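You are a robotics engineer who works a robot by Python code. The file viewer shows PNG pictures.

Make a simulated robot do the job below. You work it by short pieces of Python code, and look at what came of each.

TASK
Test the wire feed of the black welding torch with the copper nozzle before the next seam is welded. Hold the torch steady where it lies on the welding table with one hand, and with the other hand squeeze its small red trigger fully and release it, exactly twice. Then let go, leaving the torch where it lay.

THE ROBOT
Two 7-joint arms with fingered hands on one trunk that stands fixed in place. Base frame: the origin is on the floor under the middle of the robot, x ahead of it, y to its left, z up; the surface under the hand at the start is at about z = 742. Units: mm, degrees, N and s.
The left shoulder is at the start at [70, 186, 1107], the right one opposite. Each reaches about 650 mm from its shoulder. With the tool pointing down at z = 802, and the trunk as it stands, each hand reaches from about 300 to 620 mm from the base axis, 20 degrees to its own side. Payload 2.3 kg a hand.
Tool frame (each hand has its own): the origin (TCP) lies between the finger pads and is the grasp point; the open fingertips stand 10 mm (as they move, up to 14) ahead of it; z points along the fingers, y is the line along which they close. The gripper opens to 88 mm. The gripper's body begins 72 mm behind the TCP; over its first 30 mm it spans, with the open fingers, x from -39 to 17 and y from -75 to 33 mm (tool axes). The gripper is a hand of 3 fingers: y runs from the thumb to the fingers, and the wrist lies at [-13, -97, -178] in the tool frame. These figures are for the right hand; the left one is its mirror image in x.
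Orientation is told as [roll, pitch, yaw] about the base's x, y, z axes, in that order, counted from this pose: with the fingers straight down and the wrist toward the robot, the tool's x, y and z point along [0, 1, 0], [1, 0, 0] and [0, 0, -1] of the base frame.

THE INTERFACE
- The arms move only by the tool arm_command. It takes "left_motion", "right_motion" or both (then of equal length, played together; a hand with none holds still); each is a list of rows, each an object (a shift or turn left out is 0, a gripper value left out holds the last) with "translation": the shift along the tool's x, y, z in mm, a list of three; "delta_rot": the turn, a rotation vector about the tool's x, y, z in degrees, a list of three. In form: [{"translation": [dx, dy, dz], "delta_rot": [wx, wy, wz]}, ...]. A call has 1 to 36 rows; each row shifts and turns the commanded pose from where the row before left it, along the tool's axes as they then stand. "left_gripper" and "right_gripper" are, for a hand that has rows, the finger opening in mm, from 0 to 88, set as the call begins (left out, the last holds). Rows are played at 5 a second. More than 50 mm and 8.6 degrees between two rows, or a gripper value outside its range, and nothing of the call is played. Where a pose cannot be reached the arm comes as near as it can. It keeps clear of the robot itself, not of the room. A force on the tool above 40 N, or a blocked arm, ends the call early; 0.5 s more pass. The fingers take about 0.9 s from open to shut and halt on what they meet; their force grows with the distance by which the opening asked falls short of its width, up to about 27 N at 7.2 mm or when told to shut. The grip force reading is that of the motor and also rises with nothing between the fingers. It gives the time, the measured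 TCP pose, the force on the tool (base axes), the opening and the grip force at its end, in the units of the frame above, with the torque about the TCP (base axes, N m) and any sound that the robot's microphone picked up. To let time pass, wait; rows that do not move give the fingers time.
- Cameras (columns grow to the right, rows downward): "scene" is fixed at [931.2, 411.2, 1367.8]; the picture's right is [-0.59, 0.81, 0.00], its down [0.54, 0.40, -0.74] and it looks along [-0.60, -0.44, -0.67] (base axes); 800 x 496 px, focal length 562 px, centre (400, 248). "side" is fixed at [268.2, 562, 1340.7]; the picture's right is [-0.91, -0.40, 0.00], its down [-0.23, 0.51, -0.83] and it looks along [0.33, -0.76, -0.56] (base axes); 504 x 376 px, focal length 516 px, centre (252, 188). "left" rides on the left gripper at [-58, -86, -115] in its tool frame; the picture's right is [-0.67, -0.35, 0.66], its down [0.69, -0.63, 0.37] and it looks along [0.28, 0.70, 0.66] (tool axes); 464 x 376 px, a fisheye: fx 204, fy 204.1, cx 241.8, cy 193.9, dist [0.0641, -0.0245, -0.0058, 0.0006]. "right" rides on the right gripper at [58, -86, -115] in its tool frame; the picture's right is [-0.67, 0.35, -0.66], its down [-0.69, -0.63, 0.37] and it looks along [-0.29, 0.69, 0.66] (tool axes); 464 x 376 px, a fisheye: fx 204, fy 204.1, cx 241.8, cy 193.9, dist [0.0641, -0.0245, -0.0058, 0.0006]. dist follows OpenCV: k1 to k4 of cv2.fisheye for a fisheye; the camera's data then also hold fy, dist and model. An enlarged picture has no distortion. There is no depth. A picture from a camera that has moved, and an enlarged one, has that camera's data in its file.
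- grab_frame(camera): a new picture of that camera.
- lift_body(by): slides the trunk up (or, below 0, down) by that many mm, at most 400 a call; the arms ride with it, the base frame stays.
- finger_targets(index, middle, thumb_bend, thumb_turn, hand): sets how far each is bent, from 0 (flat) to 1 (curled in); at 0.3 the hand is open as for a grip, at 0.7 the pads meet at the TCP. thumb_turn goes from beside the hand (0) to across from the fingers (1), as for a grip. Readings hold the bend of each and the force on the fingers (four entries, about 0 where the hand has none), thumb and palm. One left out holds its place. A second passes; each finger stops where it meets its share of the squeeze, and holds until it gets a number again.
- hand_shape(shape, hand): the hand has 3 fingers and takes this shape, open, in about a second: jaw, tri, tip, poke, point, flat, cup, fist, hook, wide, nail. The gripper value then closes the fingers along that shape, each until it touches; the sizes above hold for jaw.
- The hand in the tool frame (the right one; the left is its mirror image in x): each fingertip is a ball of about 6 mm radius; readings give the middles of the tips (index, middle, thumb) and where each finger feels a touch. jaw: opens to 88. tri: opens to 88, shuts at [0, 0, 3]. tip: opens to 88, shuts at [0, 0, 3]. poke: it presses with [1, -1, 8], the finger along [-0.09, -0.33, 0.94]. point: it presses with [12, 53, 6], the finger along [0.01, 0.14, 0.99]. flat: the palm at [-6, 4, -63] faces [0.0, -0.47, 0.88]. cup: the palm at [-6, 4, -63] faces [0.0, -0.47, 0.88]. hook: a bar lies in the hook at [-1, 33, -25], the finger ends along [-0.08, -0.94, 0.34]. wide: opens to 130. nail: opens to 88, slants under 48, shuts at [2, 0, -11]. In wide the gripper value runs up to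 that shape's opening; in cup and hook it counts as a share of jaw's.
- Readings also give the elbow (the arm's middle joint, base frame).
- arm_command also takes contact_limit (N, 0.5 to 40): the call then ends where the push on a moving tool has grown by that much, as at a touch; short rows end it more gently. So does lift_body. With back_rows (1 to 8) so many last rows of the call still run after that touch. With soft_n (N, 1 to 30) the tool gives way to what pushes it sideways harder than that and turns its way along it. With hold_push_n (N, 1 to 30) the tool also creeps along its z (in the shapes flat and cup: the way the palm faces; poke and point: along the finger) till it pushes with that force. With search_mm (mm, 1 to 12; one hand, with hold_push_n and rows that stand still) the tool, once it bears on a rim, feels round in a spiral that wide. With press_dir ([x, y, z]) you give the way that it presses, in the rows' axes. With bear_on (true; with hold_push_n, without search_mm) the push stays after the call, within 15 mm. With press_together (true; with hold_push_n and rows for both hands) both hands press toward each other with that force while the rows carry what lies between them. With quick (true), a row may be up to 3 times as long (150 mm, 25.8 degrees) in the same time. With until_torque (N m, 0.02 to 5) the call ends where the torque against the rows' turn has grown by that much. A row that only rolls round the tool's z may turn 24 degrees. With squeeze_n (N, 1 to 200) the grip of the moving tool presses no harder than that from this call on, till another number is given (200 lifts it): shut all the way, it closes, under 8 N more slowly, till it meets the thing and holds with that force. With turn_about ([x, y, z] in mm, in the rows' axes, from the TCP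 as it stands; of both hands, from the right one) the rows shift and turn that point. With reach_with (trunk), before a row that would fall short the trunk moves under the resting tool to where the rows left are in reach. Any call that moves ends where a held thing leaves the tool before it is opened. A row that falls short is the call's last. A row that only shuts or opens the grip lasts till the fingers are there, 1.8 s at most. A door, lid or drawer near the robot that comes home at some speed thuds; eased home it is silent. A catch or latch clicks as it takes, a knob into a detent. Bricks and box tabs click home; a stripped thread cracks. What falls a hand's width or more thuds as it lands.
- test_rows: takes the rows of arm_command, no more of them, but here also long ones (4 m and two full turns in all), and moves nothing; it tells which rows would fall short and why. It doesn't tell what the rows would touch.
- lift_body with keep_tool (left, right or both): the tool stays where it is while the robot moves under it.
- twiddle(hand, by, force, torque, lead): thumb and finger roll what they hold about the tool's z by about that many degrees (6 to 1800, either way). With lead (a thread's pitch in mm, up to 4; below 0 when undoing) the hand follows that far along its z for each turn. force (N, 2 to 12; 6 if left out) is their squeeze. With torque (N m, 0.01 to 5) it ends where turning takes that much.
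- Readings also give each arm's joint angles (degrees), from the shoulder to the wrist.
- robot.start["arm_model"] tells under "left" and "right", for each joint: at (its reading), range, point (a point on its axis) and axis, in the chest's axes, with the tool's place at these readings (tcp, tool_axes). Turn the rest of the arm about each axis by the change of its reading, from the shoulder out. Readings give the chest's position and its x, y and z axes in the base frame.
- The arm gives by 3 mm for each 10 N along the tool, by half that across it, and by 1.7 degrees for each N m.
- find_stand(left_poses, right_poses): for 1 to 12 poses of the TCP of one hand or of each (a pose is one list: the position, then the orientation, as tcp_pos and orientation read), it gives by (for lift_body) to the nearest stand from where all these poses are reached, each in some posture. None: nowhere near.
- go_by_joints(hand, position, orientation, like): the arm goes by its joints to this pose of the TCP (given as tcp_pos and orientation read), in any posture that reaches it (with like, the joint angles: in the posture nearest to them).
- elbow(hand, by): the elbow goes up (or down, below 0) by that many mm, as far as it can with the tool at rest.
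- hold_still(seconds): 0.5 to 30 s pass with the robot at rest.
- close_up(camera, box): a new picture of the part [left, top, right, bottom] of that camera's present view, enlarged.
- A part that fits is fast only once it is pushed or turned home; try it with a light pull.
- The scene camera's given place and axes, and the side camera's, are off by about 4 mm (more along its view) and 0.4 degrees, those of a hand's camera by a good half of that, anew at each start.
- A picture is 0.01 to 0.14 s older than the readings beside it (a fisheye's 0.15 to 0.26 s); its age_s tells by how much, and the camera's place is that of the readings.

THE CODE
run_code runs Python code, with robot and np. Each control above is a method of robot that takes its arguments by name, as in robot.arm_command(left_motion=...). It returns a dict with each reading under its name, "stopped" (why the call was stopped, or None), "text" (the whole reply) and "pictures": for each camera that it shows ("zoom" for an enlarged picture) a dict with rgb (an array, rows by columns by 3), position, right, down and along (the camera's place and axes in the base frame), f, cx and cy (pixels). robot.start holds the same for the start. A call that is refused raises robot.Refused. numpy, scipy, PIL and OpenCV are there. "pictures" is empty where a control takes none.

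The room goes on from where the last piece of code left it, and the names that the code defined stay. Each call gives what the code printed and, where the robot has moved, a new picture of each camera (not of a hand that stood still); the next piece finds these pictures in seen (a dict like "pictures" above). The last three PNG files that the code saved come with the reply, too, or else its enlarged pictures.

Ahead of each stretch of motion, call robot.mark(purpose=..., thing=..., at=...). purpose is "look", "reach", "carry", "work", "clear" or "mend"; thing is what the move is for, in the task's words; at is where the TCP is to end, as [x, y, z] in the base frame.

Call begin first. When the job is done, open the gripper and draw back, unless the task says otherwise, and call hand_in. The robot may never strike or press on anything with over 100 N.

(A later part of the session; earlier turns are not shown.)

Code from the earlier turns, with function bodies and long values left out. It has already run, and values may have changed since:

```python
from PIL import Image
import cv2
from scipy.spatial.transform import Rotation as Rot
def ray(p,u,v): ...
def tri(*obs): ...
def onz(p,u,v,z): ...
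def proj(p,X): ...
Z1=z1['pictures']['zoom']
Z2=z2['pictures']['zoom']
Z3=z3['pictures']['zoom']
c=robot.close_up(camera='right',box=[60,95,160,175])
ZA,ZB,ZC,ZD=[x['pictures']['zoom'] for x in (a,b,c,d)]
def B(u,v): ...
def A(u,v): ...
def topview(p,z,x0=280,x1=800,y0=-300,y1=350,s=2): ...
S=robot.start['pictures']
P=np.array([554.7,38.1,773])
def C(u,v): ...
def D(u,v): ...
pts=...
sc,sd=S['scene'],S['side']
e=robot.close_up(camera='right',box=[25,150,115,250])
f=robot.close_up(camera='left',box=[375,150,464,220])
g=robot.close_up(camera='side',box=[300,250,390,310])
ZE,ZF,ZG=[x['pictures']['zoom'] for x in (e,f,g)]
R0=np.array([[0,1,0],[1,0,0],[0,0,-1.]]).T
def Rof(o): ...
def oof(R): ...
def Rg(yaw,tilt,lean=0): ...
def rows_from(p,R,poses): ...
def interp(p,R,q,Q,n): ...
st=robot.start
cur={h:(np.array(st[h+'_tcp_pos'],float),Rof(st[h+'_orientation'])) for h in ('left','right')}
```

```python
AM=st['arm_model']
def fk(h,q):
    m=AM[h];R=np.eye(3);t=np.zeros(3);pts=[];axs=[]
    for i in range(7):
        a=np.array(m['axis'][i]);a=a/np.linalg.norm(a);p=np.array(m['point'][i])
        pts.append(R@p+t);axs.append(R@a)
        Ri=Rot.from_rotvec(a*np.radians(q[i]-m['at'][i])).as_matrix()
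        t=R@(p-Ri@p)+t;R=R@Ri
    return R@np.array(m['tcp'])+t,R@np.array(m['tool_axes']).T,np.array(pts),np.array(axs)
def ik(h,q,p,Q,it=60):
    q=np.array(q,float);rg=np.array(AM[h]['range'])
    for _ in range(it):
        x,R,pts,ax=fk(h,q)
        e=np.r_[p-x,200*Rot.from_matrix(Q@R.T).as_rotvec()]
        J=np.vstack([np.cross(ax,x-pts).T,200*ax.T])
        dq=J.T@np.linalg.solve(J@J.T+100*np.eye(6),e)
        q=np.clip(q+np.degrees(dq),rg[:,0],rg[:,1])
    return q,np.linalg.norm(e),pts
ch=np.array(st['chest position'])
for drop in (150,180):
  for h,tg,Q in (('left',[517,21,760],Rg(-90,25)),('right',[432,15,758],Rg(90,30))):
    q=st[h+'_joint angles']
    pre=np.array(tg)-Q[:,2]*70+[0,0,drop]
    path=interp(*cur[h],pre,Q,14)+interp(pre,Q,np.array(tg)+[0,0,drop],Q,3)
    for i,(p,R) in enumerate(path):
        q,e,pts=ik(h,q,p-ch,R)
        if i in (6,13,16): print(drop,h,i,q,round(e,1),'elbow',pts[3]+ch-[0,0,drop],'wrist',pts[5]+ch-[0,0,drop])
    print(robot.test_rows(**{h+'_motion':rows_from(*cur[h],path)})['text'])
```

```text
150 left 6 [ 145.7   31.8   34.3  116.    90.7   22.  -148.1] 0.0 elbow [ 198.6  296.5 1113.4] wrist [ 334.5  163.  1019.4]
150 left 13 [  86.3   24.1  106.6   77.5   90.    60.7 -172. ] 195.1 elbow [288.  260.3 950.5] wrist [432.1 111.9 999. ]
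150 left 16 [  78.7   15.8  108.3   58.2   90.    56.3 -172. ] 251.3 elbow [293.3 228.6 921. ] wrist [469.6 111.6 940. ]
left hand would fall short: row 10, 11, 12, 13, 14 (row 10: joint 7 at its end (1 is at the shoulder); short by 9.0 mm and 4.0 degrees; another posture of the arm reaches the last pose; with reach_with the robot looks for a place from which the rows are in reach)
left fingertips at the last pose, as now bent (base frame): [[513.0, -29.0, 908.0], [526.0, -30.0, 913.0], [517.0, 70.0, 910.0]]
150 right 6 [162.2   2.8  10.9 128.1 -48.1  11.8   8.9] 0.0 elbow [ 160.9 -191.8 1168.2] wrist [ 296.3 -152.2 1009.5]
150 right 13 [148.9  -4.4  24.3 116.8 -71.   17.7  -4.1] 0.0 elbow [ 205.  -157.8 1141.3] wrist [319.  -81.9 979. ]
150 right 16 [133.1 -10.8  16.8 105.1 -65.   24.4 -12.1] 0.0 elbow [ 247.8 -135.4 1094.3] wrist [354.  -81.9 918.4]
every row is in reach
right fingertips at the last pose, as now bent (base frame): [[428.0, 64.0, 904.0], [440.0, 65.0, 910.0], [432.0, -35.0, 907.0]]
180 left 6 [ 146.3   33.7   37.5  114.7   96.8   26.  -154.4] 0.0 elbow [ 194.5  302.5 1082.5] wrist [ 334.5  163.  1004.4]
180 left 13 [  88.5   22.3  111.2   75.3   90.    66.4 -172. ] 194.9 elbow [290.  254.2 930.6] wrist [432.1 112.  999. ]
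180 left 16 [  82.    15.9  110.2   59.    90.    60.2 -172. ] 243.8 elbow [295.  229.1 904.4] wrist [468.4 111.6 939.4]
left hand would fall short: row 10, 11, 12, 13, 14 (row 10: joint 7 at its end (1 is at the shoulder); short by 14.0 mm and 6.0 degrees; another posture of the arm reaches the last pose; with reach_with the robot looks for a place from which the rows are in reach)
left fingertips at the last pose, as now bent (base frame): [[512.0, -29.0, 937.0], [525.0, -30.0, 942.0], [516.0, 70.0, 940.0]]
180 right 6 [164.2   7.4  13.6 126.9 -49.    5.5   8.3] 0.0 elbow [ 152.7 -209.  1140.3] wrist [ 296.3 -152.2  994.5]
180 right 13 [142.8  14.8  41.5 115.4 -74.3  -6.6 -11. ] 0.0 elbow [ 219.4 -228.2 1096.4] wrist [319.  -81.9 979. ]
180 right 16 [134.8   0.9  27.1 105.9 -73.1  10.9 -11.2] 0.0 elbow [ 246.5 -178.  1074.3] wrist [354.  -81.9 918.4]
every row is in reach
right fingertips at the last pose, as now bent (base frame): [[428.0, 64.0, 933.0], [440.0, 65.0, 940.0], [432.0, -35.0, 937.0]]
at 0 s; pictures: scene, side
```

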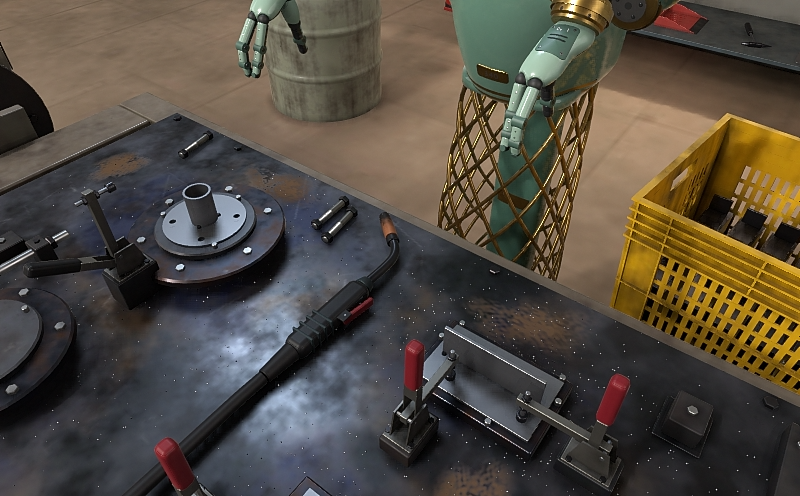

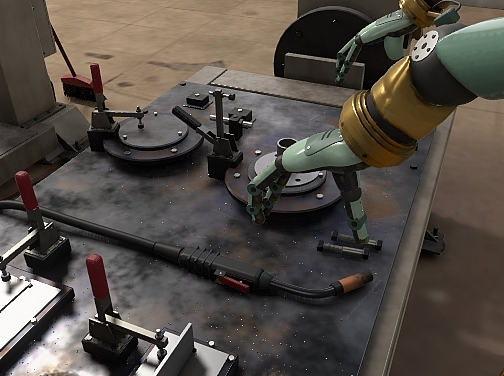

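```python
rng=np.random.default_rng(0)
drop=170
Q=Rg(-90,25);tg=np.array([517,21,760.])
pre=tg-Q[:,2]*80+[0,0,drop]
q0=np.array(st['left_joint angles'])
sols=[]
rg=np.array(AM['left']['range'])
for k in range(120):
    q,e,pts=ik('left',rng.uniform(rg[:,0],rg[:,1]),pre-ch,Q,80)
    if e<.5:
        q2,e2,pts2=ik('left',q,tg+[0,0,drop]-ch,Q)
        sols.append((np.abs(q-q0).max(),q,pts[3]+ch-[0,0,drop],q2,e2,pts2[3]+ch-[0,0,drop]))
sols.sort(key=lambda s:s[0])
for s in sols[:30]: print(round(s[0]),s[1],s[2],'->',s[3],round(s[4],1),s[5])
```

```text
84 [ 139.7   -8.8    6.7   82.3   58.4  -41.  -127.8] [ 232.8  149.3 1095.2] -> [ 121.4   -8.4    5.9   68.5   59.   -37.7 -132.3] 0.0 [ 274.5  151.4 1036.1]
99 [ 139.2  -23.   -10.9   82.3   79.8  -55.2 -135.1] [ 225.4  101.7 1083.6] -> [ 120.7  -20.1  -12.6   68.5   81.3  -49.6 -138.5] 0.0 [ 267.4  113.2 1029.1]
99 [ 139.2  -23.   -10.9   82.3   79.8  -55.2 -135.1] [ 225.4  101.7 1083.6] -> [ 120.7  -20.1  -12.6   68.5   81.3  -49.6 -138.5] 0.0 [ 267.4  113.2 1029.1]
99 [ 139.2  -23.   -10.9   82.3   79.8  -55.2 -135.1] [ 225.4  101.7 1083.6] -> [ 120.7  -20.1  -12.6   68.5   81.3  -49.6 -138.5] 0.0 [ 267.4  113.2 1029.1]
99 [ 139.2  -23.   -10.9   82.3   79.8  -55.2 -135.1] [ 225.4  101.7 1083.6] -> [ 120.7  -20.1  -12.6   68.5   81.3  -49.6 -138.5] 0.0 [ 267.4  113.2 1029.1]
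99 [ 139.2  -23.   -10.9   82.3   79.8  -55.2 -135.1] [ 225.4  101.7 1083.6] -> [ 120.7  -20.1  -12.6   68.5   81.3  -49.6 -138.5] 0.0 [ 267.4  113.2 1029.1]
107 [129.9  14.6  39.   82.3  -8.8 -28.7 -83.7] [ 253.6  230.7 1068.6] -> [112.5  11.9  41.5  68.5 -10.3 -27.3 -91.3] 0.0 [ 286.1  219.3 1009.2]
115 [128.   16.8  43.1  82.3 -17.5 -29.4 -77.5] [ 256.2  238.  1062.2] -> [110.8  13.7  45.7  68.5 -18.9 -27.9 -85.7] 0.0 [ 287.   225.2 1003.3]
158 [111.8  26.5  71.3  82.3 -60.  -41.8 -51.5] [ 271.7  269.9 1010.7] -> [ 97.8  21.1  72.3  68.5 -59.6 -38.  -63.5] 0.0 [290.1 249.2 961.4]
166 [106.6  27.7  79.5  82.3 -67.7 -46.4 -48.3] [275.2 273.6 994.9] -> [ 94.   22.1  79.5  68.5 -67.4 -41.5 -60.7] 0.0 [290.3 252.1 949.2]
168 [105.1  28.   81.8  82.3 -69.8 -47.7 -47.5] [276.1 274.3 990.4] -> [ 92.8  22.2  81.5  68.5 -69.4 -42.6 -60. ] 0.0 [290.3 252.6 945.6]
180 [ 94.9  28.   97.7  82.3 -82.1 -57.1 -44.6] [281.7 274.4 959.2] -> [ 84.8  22.4  96.2  68.5 -82.4 -50.4 -57.4] 0.0 [289.7 253.1 920.7]
198 [ 139.2  -23.   -10.9   82.3 -100.2   55.2   45. ] [ 225.4  101.7 1083.6] -> [120.7 -20.1 -12.6  68.5 -98.7  49.6  41.6] 0.0 [ 267.4  113.2 1029.1]
198 [ 139.2  -23.   -10.9   82.3 -100.2   55.2   45. ] [ 225.4  101.7 1083.6] -> [120.7 -20.1 -12.6  68.5 -98.7  49.6  41.6] 0.0 [ 267.4  113.2 1029.1]
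198 [ 139.2  -23.   -10.9   82.3 -100.2   55.2   45. ] [ 225.4  101.7 1083.6] -> [120.7 -20.1 -12.6  68.5 -98.7  49.6  41.6] 0.0 [ 267.4  113.2 1029.1]
198 [ 139.2  -23.   -10.9   82.3 -100.2   55.2   45. ] [ 225.4  101.7 1083.6] -> [120.7 -20.1 -12.6  68.5 -98.7  49.6  41.6] 0.0 [ 267.4  113.2 1029.1]
198 [ 139.2  -23.   -10.9   82.3 -100.2   55.2   45. ] [ 225.4  101.7 1083.6] -> [120.7 -20.1 -12.6  68.5 -98.7  49.6  41.6] 0.0 [ 267.4  113.2 1029.1]
201 [  76.5   20.9  127.8   82.3 -102.9  -76.6  -45.5] [287.6 252.  900.5] -> [  69.6   16.9  125.4   68.5 -105.1  -66.8  -58.6] 0.0 [285.3 235.9 872.5]
209 [  70.8   15.8  138.7   82.3 -111.2  -84.3  -47.9] [287.7 235.  880.7] -> [  64.7   12.8  136.4   68.5 -113.7  -73.2  -61. ] 0.0 [282.4 222.5 856.3]
214 [128.4  16.4  42.3  82.4 164.   29.2 101.5] [ 255.7  236.7 1063.5] -> [111.1  13.4  44.9  68.5 162.6  27.8  93.4] 0.0 [ 286.8  224.2 1004.5]
216 [  67.    11.   147.    82.3 -118.1  -90.2  -50.6] [286.8 218.5 867.3] -> [  61.4    8.9  144.9   68.5 -120.6  -78.   -63.6] 0.0 [279.8 209.6 845.6]
223 [ 139.4   -6.8    9.2   82.3 -125.5   39.1   54.2] [ 234.2  156.5 1095.3] -> [ 121.2   -6.6    8.7   68.5 -125.1   36.1   49.5] 0.0 [ 275.6  157.3 1035.9]
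224 [124.5  19.9  49.8  82.4 149.4  31.4 111.5] [ 260.3  248.6 1050.8] -> [107.8  16.2  52.5  68.5 148.4  29.7 102.2] 0.0 [288.2 233.5 993.4]
226 [123.9  20.4  50.8  82.4 147.6  31.8 112.7] [ 260.9  250.  1049. ] -> [107.3  16.6  53.5  68.5 146.7  30.  103.2] 0.0 [288.3 234.6 991.9]
239 [ 137.7    0.4   18.1   82.3 -141.5   33.3   63.4] [ 239.7  181.5 1092.3] -> [ 119.7   -0.4   18.5   68.5 -141.9   31.1   58.1] 0.0 [ 279.3  178.2 1032.2]
240 [113.4  26.   68.8  82.4 122.8  40.4 127.3] [ 270.4  268.3 1015.6] -> [ 99.1  20.8  70.   68.5 123.   36.8 115.5] 0.0 [290.  248.1 965.2]
241 [112.6  26.3  70.   82.4 121.5  41.  127.9] [ 271.   269.1 1013.3] -> [ 98.5  21.   71.   68.5 121.7  37.4 116. ] 0.0 [290.1 248.6 963.4]
241 [112.   26.5  70.9  82.4 120.5  41.5 128.3] [ 271.4  269.6 1011.6] -> [ 98.1  21.1  71.9  68.5 120.8  37.7 116.4] 0.0 [290.1 249.1 962.1]
242 [111.4  26.7  71.9  82.4 119.5  42.1 128.8] [ 271.9  270.2 1009.6] -> [ 97.6  21.2  72.7  68.5 119.8  38.2 116.8] 0.0 [290.1 249.5 960.6]
242 [ 67.   11.  147.   82.4  61.9  90.2 129.5] [286.8 218.6 867.2] -> [ 61.4   8.9 144.9  68.6  59.4  78.1 116.5] 0.0 [279.7 209.6 845.5]
at 0 s; pictures: none, as the robot has not moved
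```

```python
drop=170
QL=Rg(-90,23);tgL=np.array([515,21,764.])
QR=Rg(90,25);tgR=np.array([431,15,760.])
preL=tgL-QL[:,2]*75+[0,0,drop]
preR=tgR-QR[:,2]*60+[0,0,drop]
qL,e,pts=ik('left',[132,12,35,82,0,-29,-90],preL-ch,QL);print(qL,e,preL,preR,oof(QL))
for s in np.linspace(0,1,9):
    x,R,pts,_=fk('left',q0+(qL-q0)*s);print(round(s,2),x+ch,oof(R),pts[3]+ch,pts[5]+ch)
pathR=interp(*cur['right'],preR,QR,14)
print(robot.test_rows(right_motion=rows_from(*cur['right'],pathR))['text'])
```

```text
[130.4  11.4  35.1  78.4   0.6 -32.4 -89.3] 1.622836441997108e-13 [ 485.7   21.  1003. ] [405.6  15.  984.4] [ 23.   0. -90.]
0.0 [ 374.1  184.  1034.5] [ 0.1 -0.3  0. ] [ 122.3  323.1 1285.2] [ 276.3  196.5 1211.9]
0.12 [ 426.1  168.1 1057.5] [  1.5 -11.2  -7.1] [ 139.2  311.4 1287.9] [ 298.4  192.2 1213.4]
0.25 [ 465.2  144.  1077.6] [  4.9 -19.6 -17.1] [ 156.8  299.2 1288.3] [ 320.1  186.2 1213.1]
0.38 [ 491.1  114.1 1090.4] [ 10.1 -24.7 -29.8] [ 174.5  286.7 1286.2] [ 341.1  178.5 1210.9]
0.5 [ 504.5   82.2 1092.4] [ 16. -26. -44.] [ 192.2  273.7 1281.7] [ 361.3  169.2 1206.8]
0.62 [ 507.6   53.2 1082.8] [ 21.1 -23.4 -58. ] [ 209.4  260.4 1274.8] [ 380.3  158.4 1200.8]
0.75 [ 503.2   31.5 1062.6] [ 24.2 -17.6 -70.5] [ 225.7  246.9 1265.6] [ 397.9  146.1 1192.8]
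0.88 [ 494.8   20.3 1034.7] [ 24.7  -9.6 -81.1] [ 240.8  233.1 1254.2] [ 413.9  132.5 1183.1]
1.0 [ 485.7   21.  1003. ] [ 23.  -0. -90.] [ 254.5  219.2 1240.8] [ 428.   117.9 1171.7]
every row is in reach
right fingertips at the last pose, as now bent (base frame): [[401.0, 64.0, 980.0], [414.0, 65.0, 985.0], [405.0, -35.0, 983.0]]
at 0 s; pictures: scene, side
```

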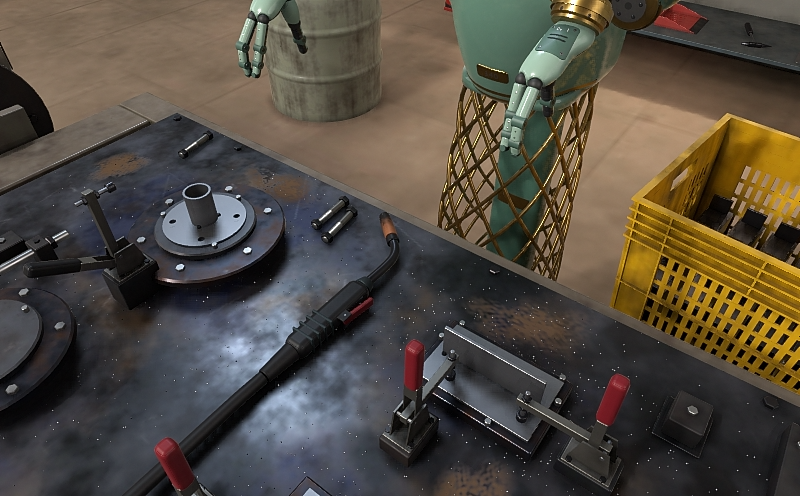

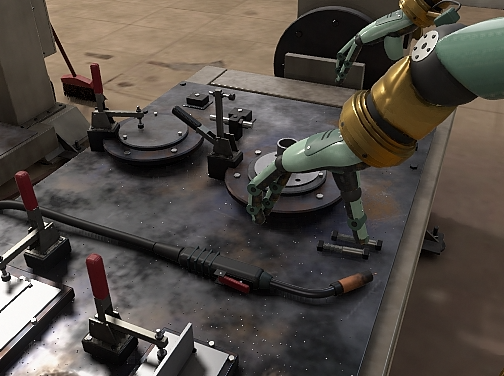

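```python
def fl(v): return [float(x) for x in v]
def upd(r):
    global last
    last=r
    for h in ('left','right'):
        if h+'_tcp_pos' in r: cur[h]=(np.array(r[h+'_tcp_pos'],float),Rof(r[h+'_orientation']))
    return r
robot.mark(purpose='reach',thing='red trigger of the welding torch',at=fl(preL))
r=upd(robot.go_by_joints(hand='left',position=fl(preL),orientation=fl(oof(QL)),like=fl(qL)))
print(r['text'])
```

```text
time: 2.9
left_tcp_pos: [485.7, 22.0, 1003.8]
left_orientation: [22.8, -0.2, -90.1]
left_ft_force: [-0.1, 0.6, -1.1]
left_wrist_torque: [-0.02, -0.04, -0.03]
left_gripper_width: 88.0
left_grasp_force: 0.0
left_shape: jaw
left_bend: [0.3, 0.3, 0.3, 0.97]
left_finger forces: [0.0, 0.0, 0.1, 0.0, 0.0, 0.0]
left_fingertips: [[-5.1, 49.7, 1.5], [9.0, 49.2, 3.8], [0.0, -49.7, 1.1]]
left_joint angles: [131.7, 12.6, 35.5, 80.4, -0.4, -31.9, -88.6]
left_elbow: [249.6, 222.2, 1242.4]
right_tcp_pos: [405.5, -204.6, 1021.9]
right_orientation: [0.0, 0.2, 0.0]
right_ft_force: [-0.4, -0.7, -0.8]
right_wrist_torque: [-0.01, 0.01, 0.04]
right_gripper_width: 87.7
right_grasp_force: 0.0
right_shape: jaw
right_bend: [0.3, 0.3, 0.3, 0.97]
right_finger forces: [0.0, 0.0, 0.0, 0.1, 0.0, 0.0]
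right_fingertips: [[5.1, 48.8, 2.0], [-9.5, 50.0, 3.1], [-0.8, -50.8, 0.7]]
right_joint angles: [170.2, 11.3, -1.2, 122.0, -33.5, -12.5, 23.8]
right_elbow: [131.4, -229.6, 1324.8]
trunk travel left (down, up): [-665.0, 175.0]
chest position: [5.6, 0.7, 1107.3]
chest axes: [[1.0, 0.0, -0.0048], [0.0, 1.0, 0.0007], [0.0048, -0.0007, 1.0]]
at 3 s; pictures: scene, left, side
```

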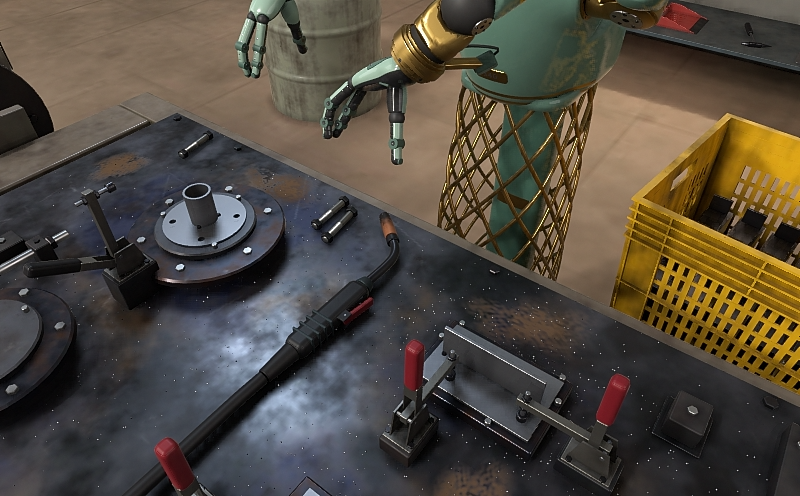

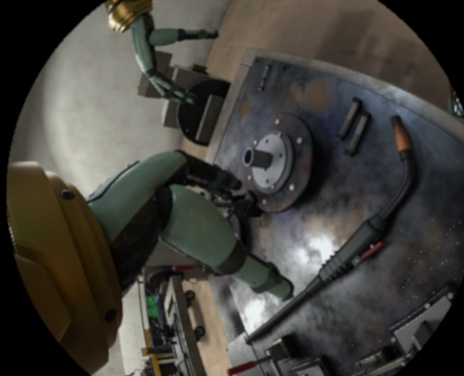

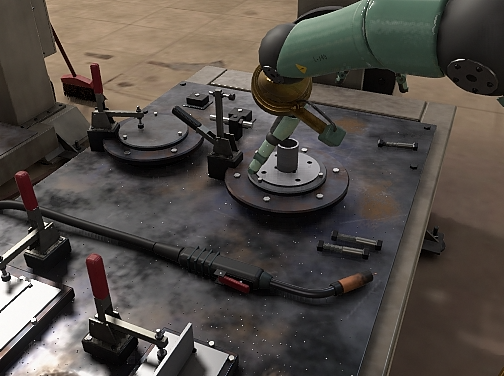

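```python
from scipy.spatial import cKDTree
def box(a,b,s=8): return np.stack(np.meshgrid(*[np.linspace(a[i],b[i],int((b[i]-a[i])/s)+2) for i in range(3)]),-1).reshape(-1,3)
def sph(c,r):
    v=rng.normal(size=(300,3));return np.array(c)+r*v/np.linalg.norm(v,axis=1)[:,None]
HR=np.vstack([box([-24,-57,-109],[20,62,9]),box([-39,-75,-102],[17,33,-72]),sph([-13,-68,-135],48),sph([-13,-97,-178],45),sph([58,-86,-115],22)])
HL=HR*[-1,1,1]
def gap(l,r): return cKDTree(HL@l[1].T+l[0]).query(HR@r[1].T+r[0])[0].min()
p,R=cur['right'];w=Rot.from_matrix(R.T@QR).as_rotvec()
n=15
pathR=[]
for i in range(1,n+1):
    s=i/n
    sr=min(1,s*1.2); stt=s*s*(3-2*s)
    pathR.append((p+(preR-p)*stt,R@Rot.from_rotvec(w*sr).as_matrix()))
print([round(gap(cur['left'],x)) for x in pathR], np.degrees(np.linalg.norm(w))*1.2/n)
print('final gap',gap((tgL,QL),(tgR,QR)))
print(robot.test_rows(right_motion=rows_from(*cur['right'],pathR))['text'])
ZH=robot.close_up(camera='left',box=[330,205,410,285])['pictures']['zoom']
Image.fromarray(ZH['rgb']).resize((928,928),Image.LANCZOS).save('a.png')
print(proj(ZH,[[555,37,774],[521,36,766],[505,44,769],[577,-2,777.5],[577,33,777.5]])*2)
```

```text
[132, 115, 95, 72, 48, 24, 10, 3, 3, 8, 14, 21, 21, 13, 11] 7.418202733947466
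final gap 8.467349560268351
every row is in reach
right fingertips at the last pose, as now bent (base frame): [[401.0, 64.0, 981.0], [415.0, 65.0, 986.0], [406.0, -35.0, 984.0]]
[[252.  527.9]
 [388.  420.4]
 [479.7 404.7]
 [ 48.1 435.9]
 [158.7 571.8]]
at 3 s; pictures: scene, side, a.png
```

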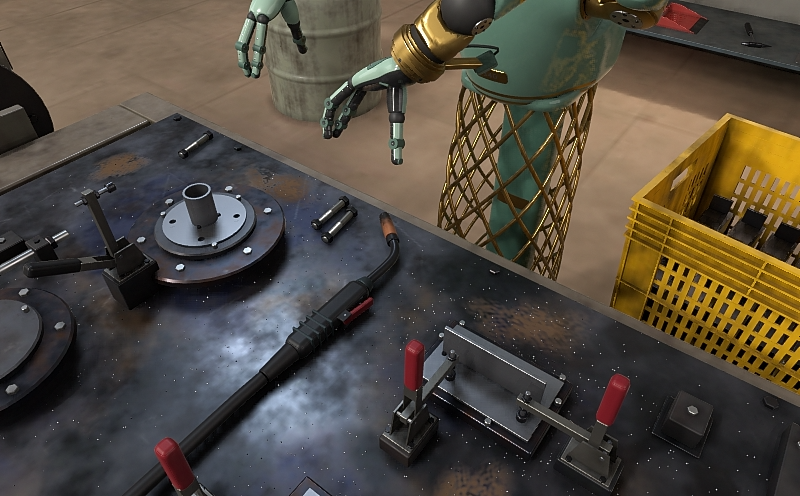

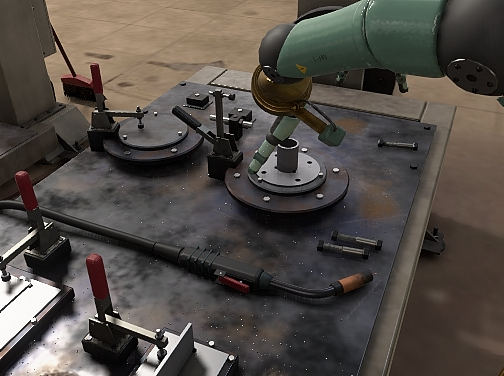

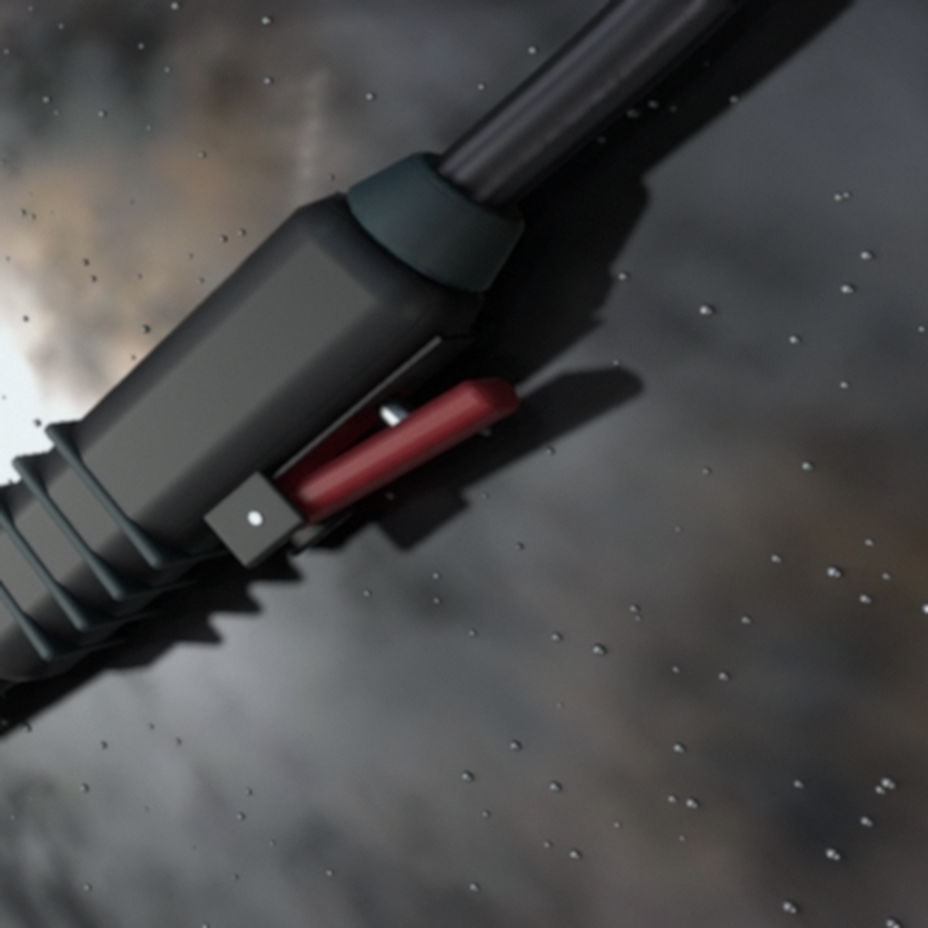

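```python
HR=np.vstack([box([-24,-57,-72],[20,62,9]),box([-39,-75,-102],[17,33,-72]),sph([-13,-68,-135],48),sph([-13,-97,-178],45),sph([58,-86,-115],22)])
HL=HR*[-1,1,1]
QR=Rg(90,26);tgR=np.array([430,15,760.]);preR=tgR-QR[:,2]*60+[0,0,drop]
p,R=cur['right'];w=Rot.from_matrix(R.T@QR).as_rotvec()
n=15
pathR=[]
for i in range(1,n+1):
    s=i/n
    sr=min(1,s*1.3); stt=s*s*(3-2*s)
    pathR.append((p+(preR-p)*stt+np.array([-28,0,0])*np.sin(np.pi*s),R@Rot.from_rotvec(w*sr).as_matrix()))
print([round(gap(cur['left'],x)) for x in pathR], np.degrees(np.linalg.norm(w))*1.3/n)
print('final gap',gap((tgL,QL),(tgR,QR)))
print(robot.test_rows(right_motion=rows_from(*cur['right'],pathR))['text'])
def H(u,v): return (ZH,u/2,v/2)
pts['pivot'] if False else None
obs={'pivot':[A(277,330),B(288,241),C(538,376),D(1229,425),H(255,518)],
'plunger':[A(399,242),B(511,341),C(437,420),D(1331,485),H(392,413)],
'tip top':[A(493,192),B(590,390),C(365,416),D(1359,523),H(477,397)],
'rib1 far':[A(14,290),B(268,8),C(692,425),D(1285,306),H(53,431)],
'rib1 near':[A(169,385),B(156,158),C(606,364),D(1183,381),H(160,563)]}
for k,v in obs.items(): print(k,tri(*v),tri(*v[2:]),tri(*v[3:]))
```

```text
[133, 116, 96, 76, 59, 48, 33, 29, 37, 40, 44, 38, 28, 22, 20] 8.055201006186566
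final gap 10.872999303339908
every row is in reach
right fingertips at the last pose, as now bent (base frame): [[399.0, 64.0, 980.0], [412.0, 65.0, 986.0], [403.0, -35.0, 983.0]]
pivot (array([554.8,  36.6, 774. ]), [4.0, 0.5, 2.2, 4.6, 1.8]) (array([550.9,  35.6, 781.1]), [0.6, 1.8, 2.4]) (array([540.3,  39.6, 797.6]), [1.7, 1.7])
plunger (array([520.9,  35.9, 766.3]), [4.1, 1.1, 2.5, 4.3, 1.6]) (array([517.1,  35.2, 773.7]), [0.3, 1.9, 2.1]) (array([511.2,  38. , 785.4]), [1.7, 1.7])
tip top (array([504.7,  43.2, 769.6]), [4.5, 1.1, 2.4, 4.9, 0.7]) (array([501.3,  42.1, 776.8]), [0.3, 2.3, 2.3]) (array([501.1,  42.1, 776.9]), [2.3, 2.3])
rib1 far (array([576.8,  -2.4, 777.5]), [3.4, 0.4, 1.8, 4.5, 1.5]) (array([573.2,  -2.7, 783.1]), [0.6, 2.3, 2.6]) (array([566.5,   0.6, 792.2]), [2.4, 2.4])
rib1 near (array([577.1,  32.1, 777.1]), [3.8, 0.4, 1.7, 4.7, 1.3]) (array([573. ,  31.1, 783.3]), [0.4, 2.3, 2.3]) (array([560.6,  35.8, 801.6]), [1.9, 1.9])
at 3 s; pictures: scene, side
```

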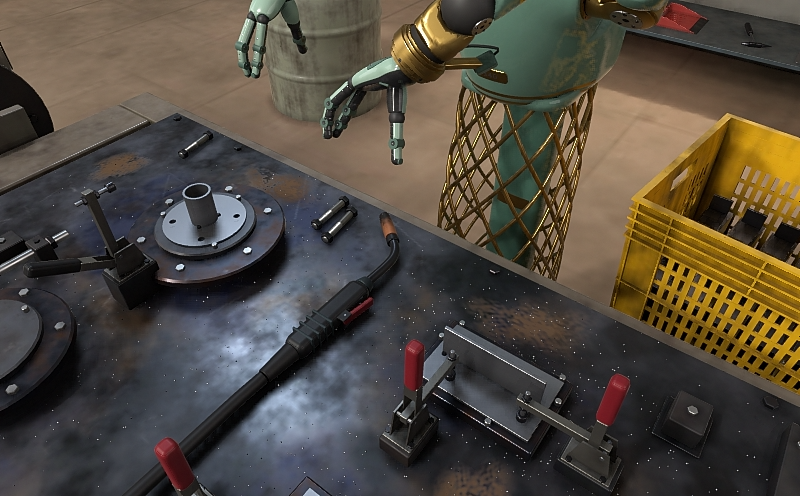

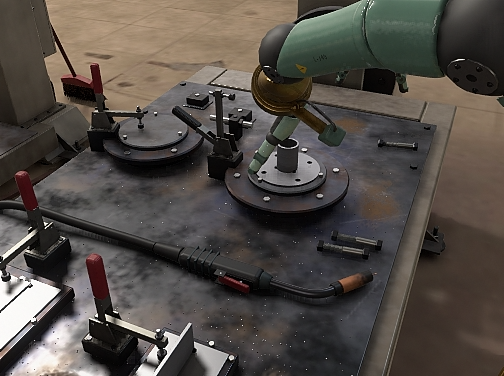

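```python
def brief(r,hs=('left','right')):
    print('t',r['time'],'stopped',r['stopped'],[ (k,r[k]) for k in r if 'sound' in k or 'hear' in k or 'micro' in k])
    for h in hs:
        print(h,*[f"{k}={r.get(h+'_'+k)}" for k in ('tcp_pos','orientation','ft_force','wrist_torque','gripper_width','grasp_force','finger forces','fingertips','bend')])
robot.mark(purpose='reach',thing='neck of the welding torch',at=fl(preR-[0,0,drop]))
r=upd(robot.arm_command(right_motion=rows_from(*cur['right'],pathR),right_gripper=50))
brief(r)
if not r['stopped'] and np.linalg.norm(cur['right'][0]-preR)<5:
    r=upd(robot.lift_body(by=-drop))
    print(r['text'])
```

```text
t 8.3 stopped None []
left tcp_pos=[485.6, 22.5, 1003.8] orientation=[22.8, -0.2, -90.1] ft_force=[0.1, 0.6, -0.3] wrist_torque=[0.03, 0.01, 0.01] gripper_width=88.0 grasp_force=0.0 finger forces=[0.0, 0.0, 0.0, 0.0, 0.0, 0.1] fingertips=[[-5.1, 49.7, 1.5], [9.0, 49.2, 3.8], [0.0, -49.7, 1.1]] bend=[0.3, 0.3, 0.3, 0.97]
right tcp_pos=[401.9, 15.3, 984.1] orientation=[-26.2, -0.1, 89.7] ft_force=[-0.2, 0.1, 0.6] wrist_torque=[0.0, -0.01, 0.02] gripper_width=50.9 grasp_force=0.0 finger forces=[0.0, 0.0, 0.1, 0.0, 0.0, 0.1] fingertips=[[4.3, 30.7, 3.7], [-8.5, 31.0, 3.4], [-0.6, -31.9, 3.5]] bend=[0.47, 0.47, 0.47, 1.0]
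time: 10.9
left_tcp_pos: [484.1, 21.0, 834.4]
left_orientation: [22.8, -0.2, -90.1]
left_ft_force: [0.1, -0.1, -0.4]
left_wrist_torque: [-0.02, 0.02, -0.02]
left_gripper_width: 88.0
left_grasp_force: 0.0
left_shape: jaw
left_bend: [0.3, 0.3, 0.3, 0.97]
left_finger forces: [0.1, 0.1, 0.0, 0.0, 0.1, 0.0]
left_fingertips: [[-5.1, 49.7, 1.5], [9.0, 49.2, 3.8], [0.0, -49.7, 1.1]]
left_joint angles: [131.9, 12.5, 35.5, 80.5, -0.3, -31.9, -88.6]
left_elbow: [252.1, 224.2, 1075.2]
right_tcp_pos: [402.4, 14.5, 814.4]
right_orientation: [-26.2, -0.1, 89.7]
right_ft_force: [-0.1, 0.9, -0.1]
right_wrist_torque: [0.0, 0.01, -0.01]
right_gripper_width: 50.9
right_grasp_force: 0.1
right_shape: jaw
right_bend: [0.47, 0.47, 0.47, 1.0]
right_finger forces: [0.0, 0.0, 0.0, 0.0, 0.1, 0.0]
right_fingertips: [[4.3, 30.7, 3.7], [-8.5, 31.0, 3.4], [-0.6, -31.9, 3.5]]
right_joint angles: [128.4, 23.9, 56.2, 112.7, -84.4, -22.6, -9.1]
right_elbow: [250.7, -259.8, 1061.7]
trunk travel left (down, up): [-495.0, 345.0]
chest position: [3.9, 0.2, 937.3]
chest axes: [[1.0, 0.0, -0.0051], [0.0, 1.0, 0.0], [0.0051, 0.0, 1.0]]
at 11 s; pictures: scene, right, left, side
```

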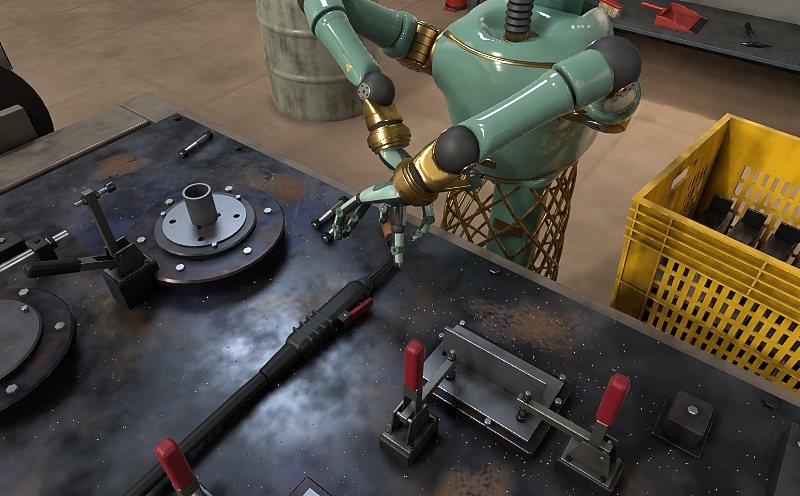

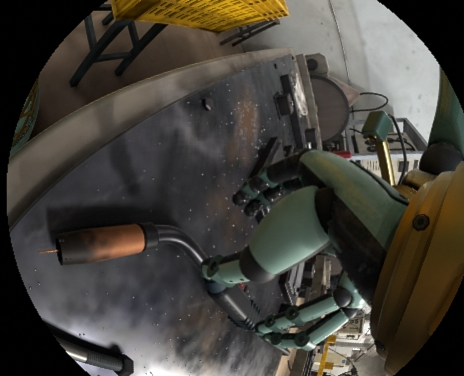

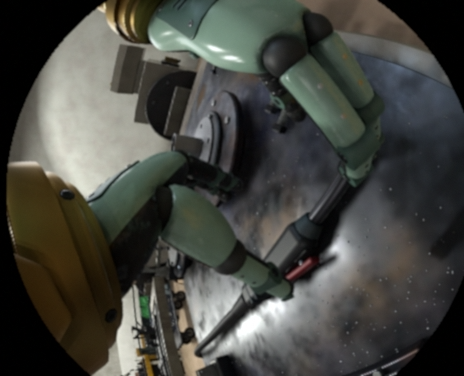

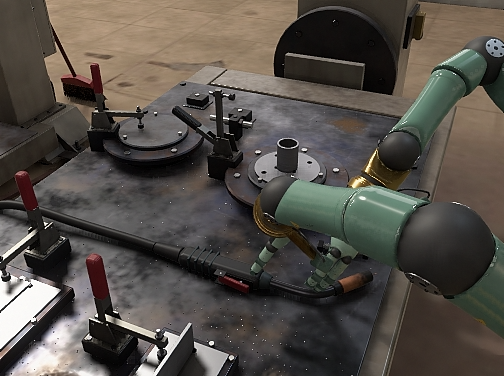

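```python
ZI=robot.close_up(camera='left',box=[255,165,365,300])['pictures']['zoom']
ZJ=robot.close_up(camera='right',box=[135,205,275,345])['pictures']['zoom']
ZK=robot.close_up(camera='side',box=[200,225,380,320])['pictures']['zoom']
def draw(p,name,lines=(),dots=(),s=2,g=.7):
    im=np.array(Image.fromarray((255*(p['rgb']/255.)**g).astype(np.uint8)).resize((p['rgb'].shape[1]*s,p['rgb'].shape[0]*s),Image.LANCZOS))
    for L in lines:
        uv=proj(p,np.array(L,float))*s
        cv2.polylines(im,[np.round(uv).astype(np.int32)],False,(0,255,0),1,cv2.LINE_AA)
    for d in dots:
        uv=proj(p,np.array(d,float))[0]*s;cv2.circle(im,tuple(int(round(x)) for x in uv),4,(255,255,0),1,cv2.LINE_AA)
    Image.fromarray(im).save(name)
neck=[[x,15,759.5] for x in range(410,490,10)]
dots=[[554.8,36.6,774],[521,36,766.3],[504.7,43.2,769.6],[577,-2.4,777.5],[577,32.1,777.2]]+neck
draw(ZI,'a.png',[neck],dots);draw(ZJ,'b.png',[neck],dots);draw(ZK,'c.png',[neck],dots)
print(ZI['rgb'].shape,ZJ['rgb'].shape)
```

```text
(464, 464, 3) (464, 464, 3)
at 11 s; pictures: a.png, b.png, c.png
```

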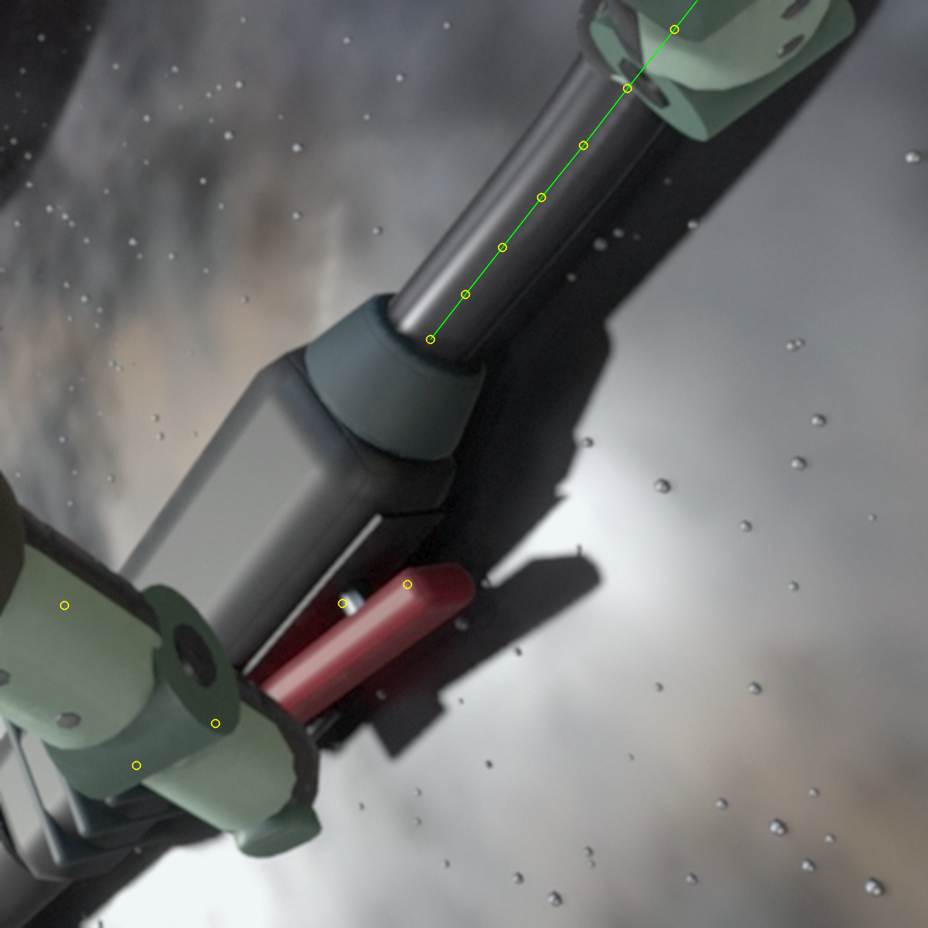

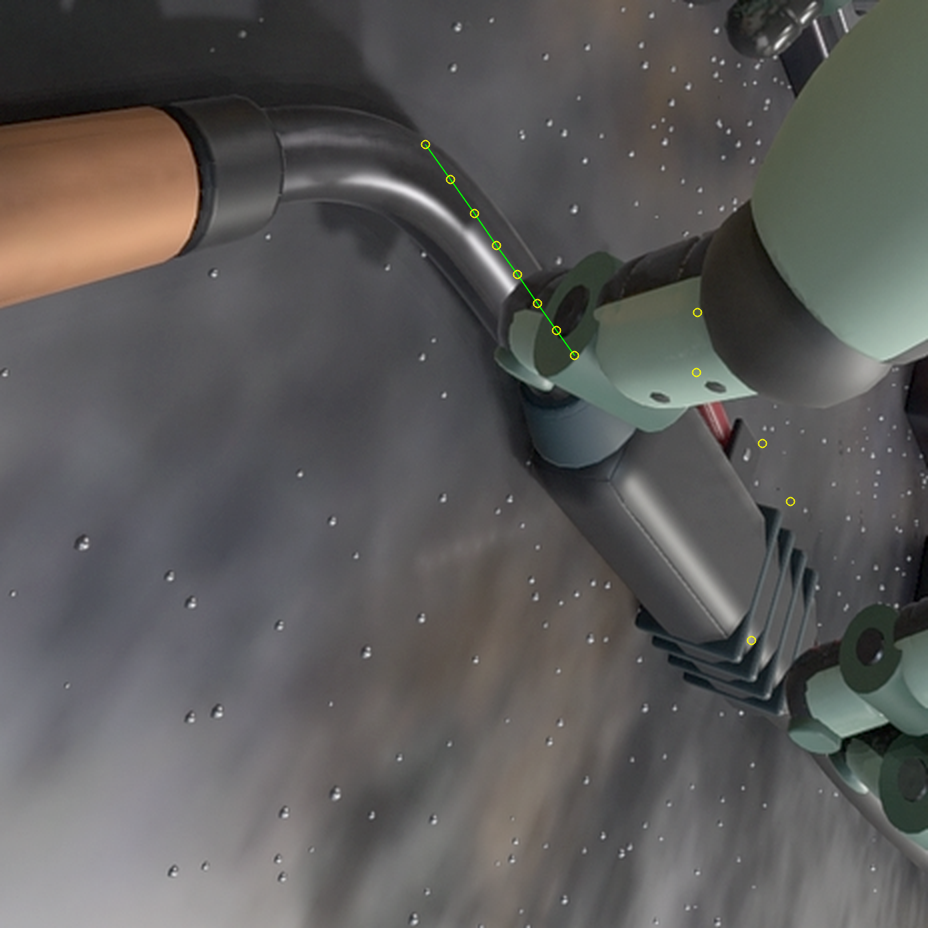

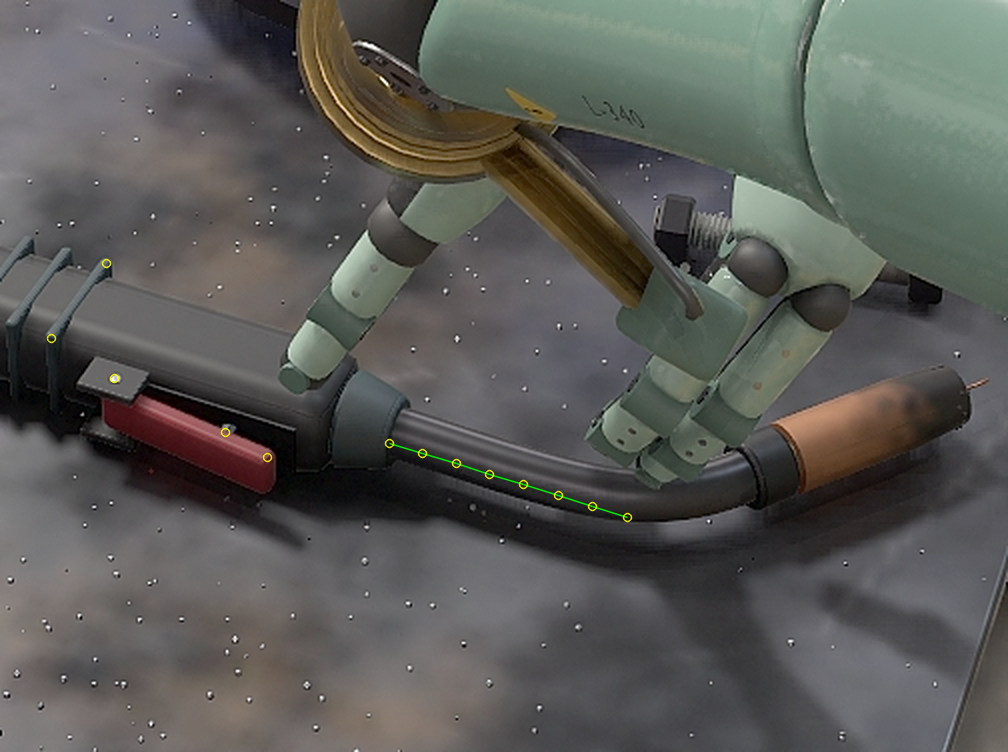

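```python
from scipy.optimize import least_squares
from scipy import ndimage as ndi
ZL=robot.close_up(camera='right',box=[110,150,240,280])['pictures']['zoom']
ZM=robot.close_up(camera='left',box=[300,170,430,310])['pictures']['zoom']
ims={'Z1':('scene',Z1),'Z3':('scene',Z3),'Z2':('side',Z2),'ZK':('side',ZK),'ZC':('right',ZC),'ZE':('right',ZE),'ZD':('left',ZD),'ZH':('left',ZH),'ZI':('left',ZI),'ZJ':('right',ZJ),'ZL':('right',ZL),'ZM':('left',ZM),'ZA':('scene',ZA),'ZB':('side',ZB),'ZG':('side',ZG),'ZF':('left',ZF)}
def specks(p,n=90):
    g=p['rgb'].astype(float).mean(2)
    d=ndi.gaussian_filter(g,1.0)-ndi.gaussian_filter(g,3.0)
    m=(d==ndi.maximum_filter(d,7))&(d>4)
    vs,us=np.nonzero(m);out=[]
    for v,u in zip(vs,us):
        if 6<v<g.shape[0]-7 and 6<u<g.shape[1]-7:
            w_=d[v-6:v+7,u-6:u+7].copy();c_=w_[6,6];w_[3:10,3:10]=0
            if w_.max()<.4*c_:
                X=onz(p,u+.5,v+.5,743)
                if 330<X[0]<700 and -120<X[1]<150: out.append((c_,u+.5,v+.5,X[0],X[1]))
    out.sort(reverse=True);return np.array(out[:n])[:,1:]
sp={k:specks(v[1],200) for k,v in ims.items()}
ref=sp['Z3'][:,2:]
allm={}
for k in ims:
    P=sp[k][:,2:]
    dd=(ref[None]-P[:,None]).reshape(-1,2);dd=dd[np.linalg.norm(dd,axis=1)<14]
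    cnt=np.array([len(x) for x in cKDTree(dd).query_ball_point(dd,1.2)])
    sh=dd[np.linalg.norm(dd-dd[cnt.argmax()],axis=1)<1.2].mean(0)
    print(k,len(P),cnt.max(),sh)
    allm[k]=(sh,cnt.max())
```

```text
Z1 163 95 [ 0. -0.]
Z3 135 135 [0. 0.]
Z2 139 42 [-3.8  7.5]
ZK 105 41 [-4.3  7.9]
ZC 155 50 [-5.7 -4. ]
ZE 79 37 [-5.3 -3.7]
ZD 38 24 [-7.8  7.3]
ZH 67 38 [-2.9  3.1]
ZI 60 23 [-6.3  2.9]
ZJ 117 20 [-5.1  2.8]
ZL 65 28 [-4.2  3. ]
ZM 65 41 [-5.7  3. ]
ZA 43 26 [0.  0.1]
ZB 49 31 [-4.2  7.4]
ZG 25 4 [-6.3  7.8]
ZF 35 14 [-7.9  7.1]
at 11 s; pictures: 050_zoom.png, 051_zoom.png
```

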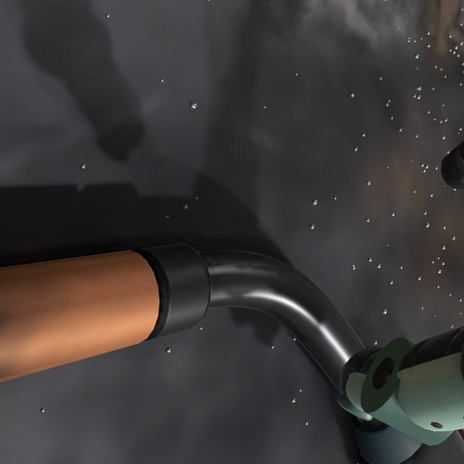

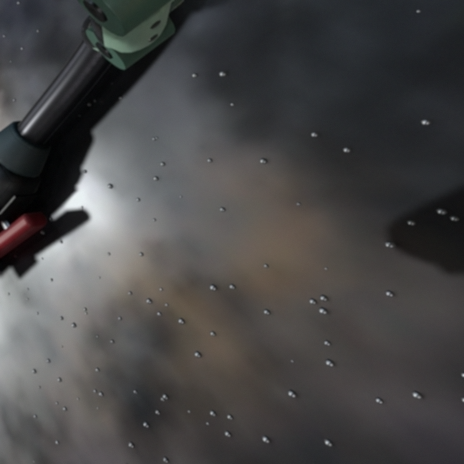

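```python
# tracks
tracks=[];cent=[]
for k in ['Z3']+[k for k in ims if k not in('Z3','ZG')]:
    P=sp[k][:,2:]+allm[k][0]
    T=cKDTree(np.array(cent)) if cent else None
    for i,x in enumerate(P):
        d,j=T.query(x) if T is not None else (9,0)
        if d<1.3 and all(o[0]!=k for o in tracks[j]): tracks[j].append((k,*sp[k][i,:2]))
        else: tracks.append([(k,*sp[k][i,:2])]);cent.append(x)
tracks=[t for t in tracks if len({tuple(ims[o[0]][1]['position']) for o in t})>=3]
print(len(tracks))
nm={id(v[1]):k for k,v in ims.items()}
man={k:[(nm[id(o[0])],o[1],o[2]) for o in v] for k,v in obs.items()}
man['pivot'].append(('ZJ',747/2,455/2));man['plunger'].append(('ZI',351/2,603/2));man['tip top'].append(('ZI',412/2,580/2))
man['rib1 far'].append(('ZJ',735/2,655/2));man['rib1 near'].append(('ZJ',776/2,512/2))
cams=['scene','side','left','right']
poses=sorted({tuple(v[1]['position']) for v in ims.values() if v[0] in('left','right')})
def corr(cam,p,x):
    i=cams.index(cam);M=np.array([p['right'],p['down'],p['along']]).T
    q=dict(p);q['position']=np.array(p['position'])+M@x[6*i:6*i+3]
    M2=M@Rot.from_rotvec(x[6*i+3:6*i+6],degrees=True).as_matrix()
    t=tuple(p['position'])
    if t in poses:
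        j=25+6*poses.index(t);q['position']=q['position']+x[j:j+3];M2=Rot.from_rotvec(x[j+3:j+6],degrees=True).as_matrix()@M2
    q['right'],q['down'],q['along']=M2.T
    return q
sig=np.r_[[3,3,6,.3,.3,.3]*2,[1.6,1.6,3,.18,.18,.18]*2,[1.5],[.4,.4,.4,.08,.08,.08]*len(poses)]
def res(x):
    cs={k:corr(c,p,x) for k,(c,p) in ims.items()}
    out=[]
    for t in tracks:
        P=np.array([onz(cs[k],u,v,743+x[24])[:2] for k,u,v in t]);out.append(((P-P.mean(0))/.5).ravel())
    for t in man.values():
        X,_=tri(*[(cs[k],u,v) for k,u,v in t])
        for k,u,v in t:
            o,d=ray(cs[k],u,v);out.append(np.cross(X-o,d)/.5)
    return np.r_[np.concatenate(out),x/sig]
sol=least_squares(res,np.zeros(len(sig)),loss='soft_l1',f_scale=2,max_nfev=12)
xb=sol.x;print(np.round(xb[:24].reshape(4,6),2).tolist(),xb[24],np.sqrt(np.mean(sol.fun**2)))
cs={k:corr(c,p,xb) for k,(c,p) in ims.items()}
for k,t in man.items(): print(k,tri(*[(cs[a],u,v) for a,u,v in t]))
neck=[[x,14,759] for x in range(410,490,10)]
draw(cs['ZI'],'a.png',[neck],neck);draw(cs['ZJ'],'b.png',[neck],neck);draw(cs['ZK'],'c.png',[neck],neck)
```

```text
112
[[-0.26, -0.28, 0.39, -0.09, -0.41, -0.35], [0.0, 0.12, -0.71, -0.14, -0.15, 0.12], [0.04, 0.03, 0.31, -0.29, -0.19, -0.09], [0.4, 0.64, 1.31, -0.08, 0.07, -0.11]] 0.5434362912261077 0.5143815356830149
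pivot (array([558.2,  34.9, 768.8]), [0.2, 0.6, 0.4, 0.4, 0.1, 0.8])
plunger (array([523.9,  34.1, 760.7]), [0.9, 0.6, 0.7, 0.4, 0.1, 0.2])
tip top (array([507.5,  41.2, 764.1]), [0.4, 1.0, 0.8, 1.7, 0.8, 0.6])
rib1 far (array([580.7,  -4.4, 772.3]), [0.3, 0.3, 0.2, 1.0, 0.6, 0.9])
rib1 near (array([580.7,  30.5, 772. ]), [0.5, 0.5, 0.8, 0.2, 0.5, 0.6])
at 11 s; pictures: a.png, b.png, c.png
```

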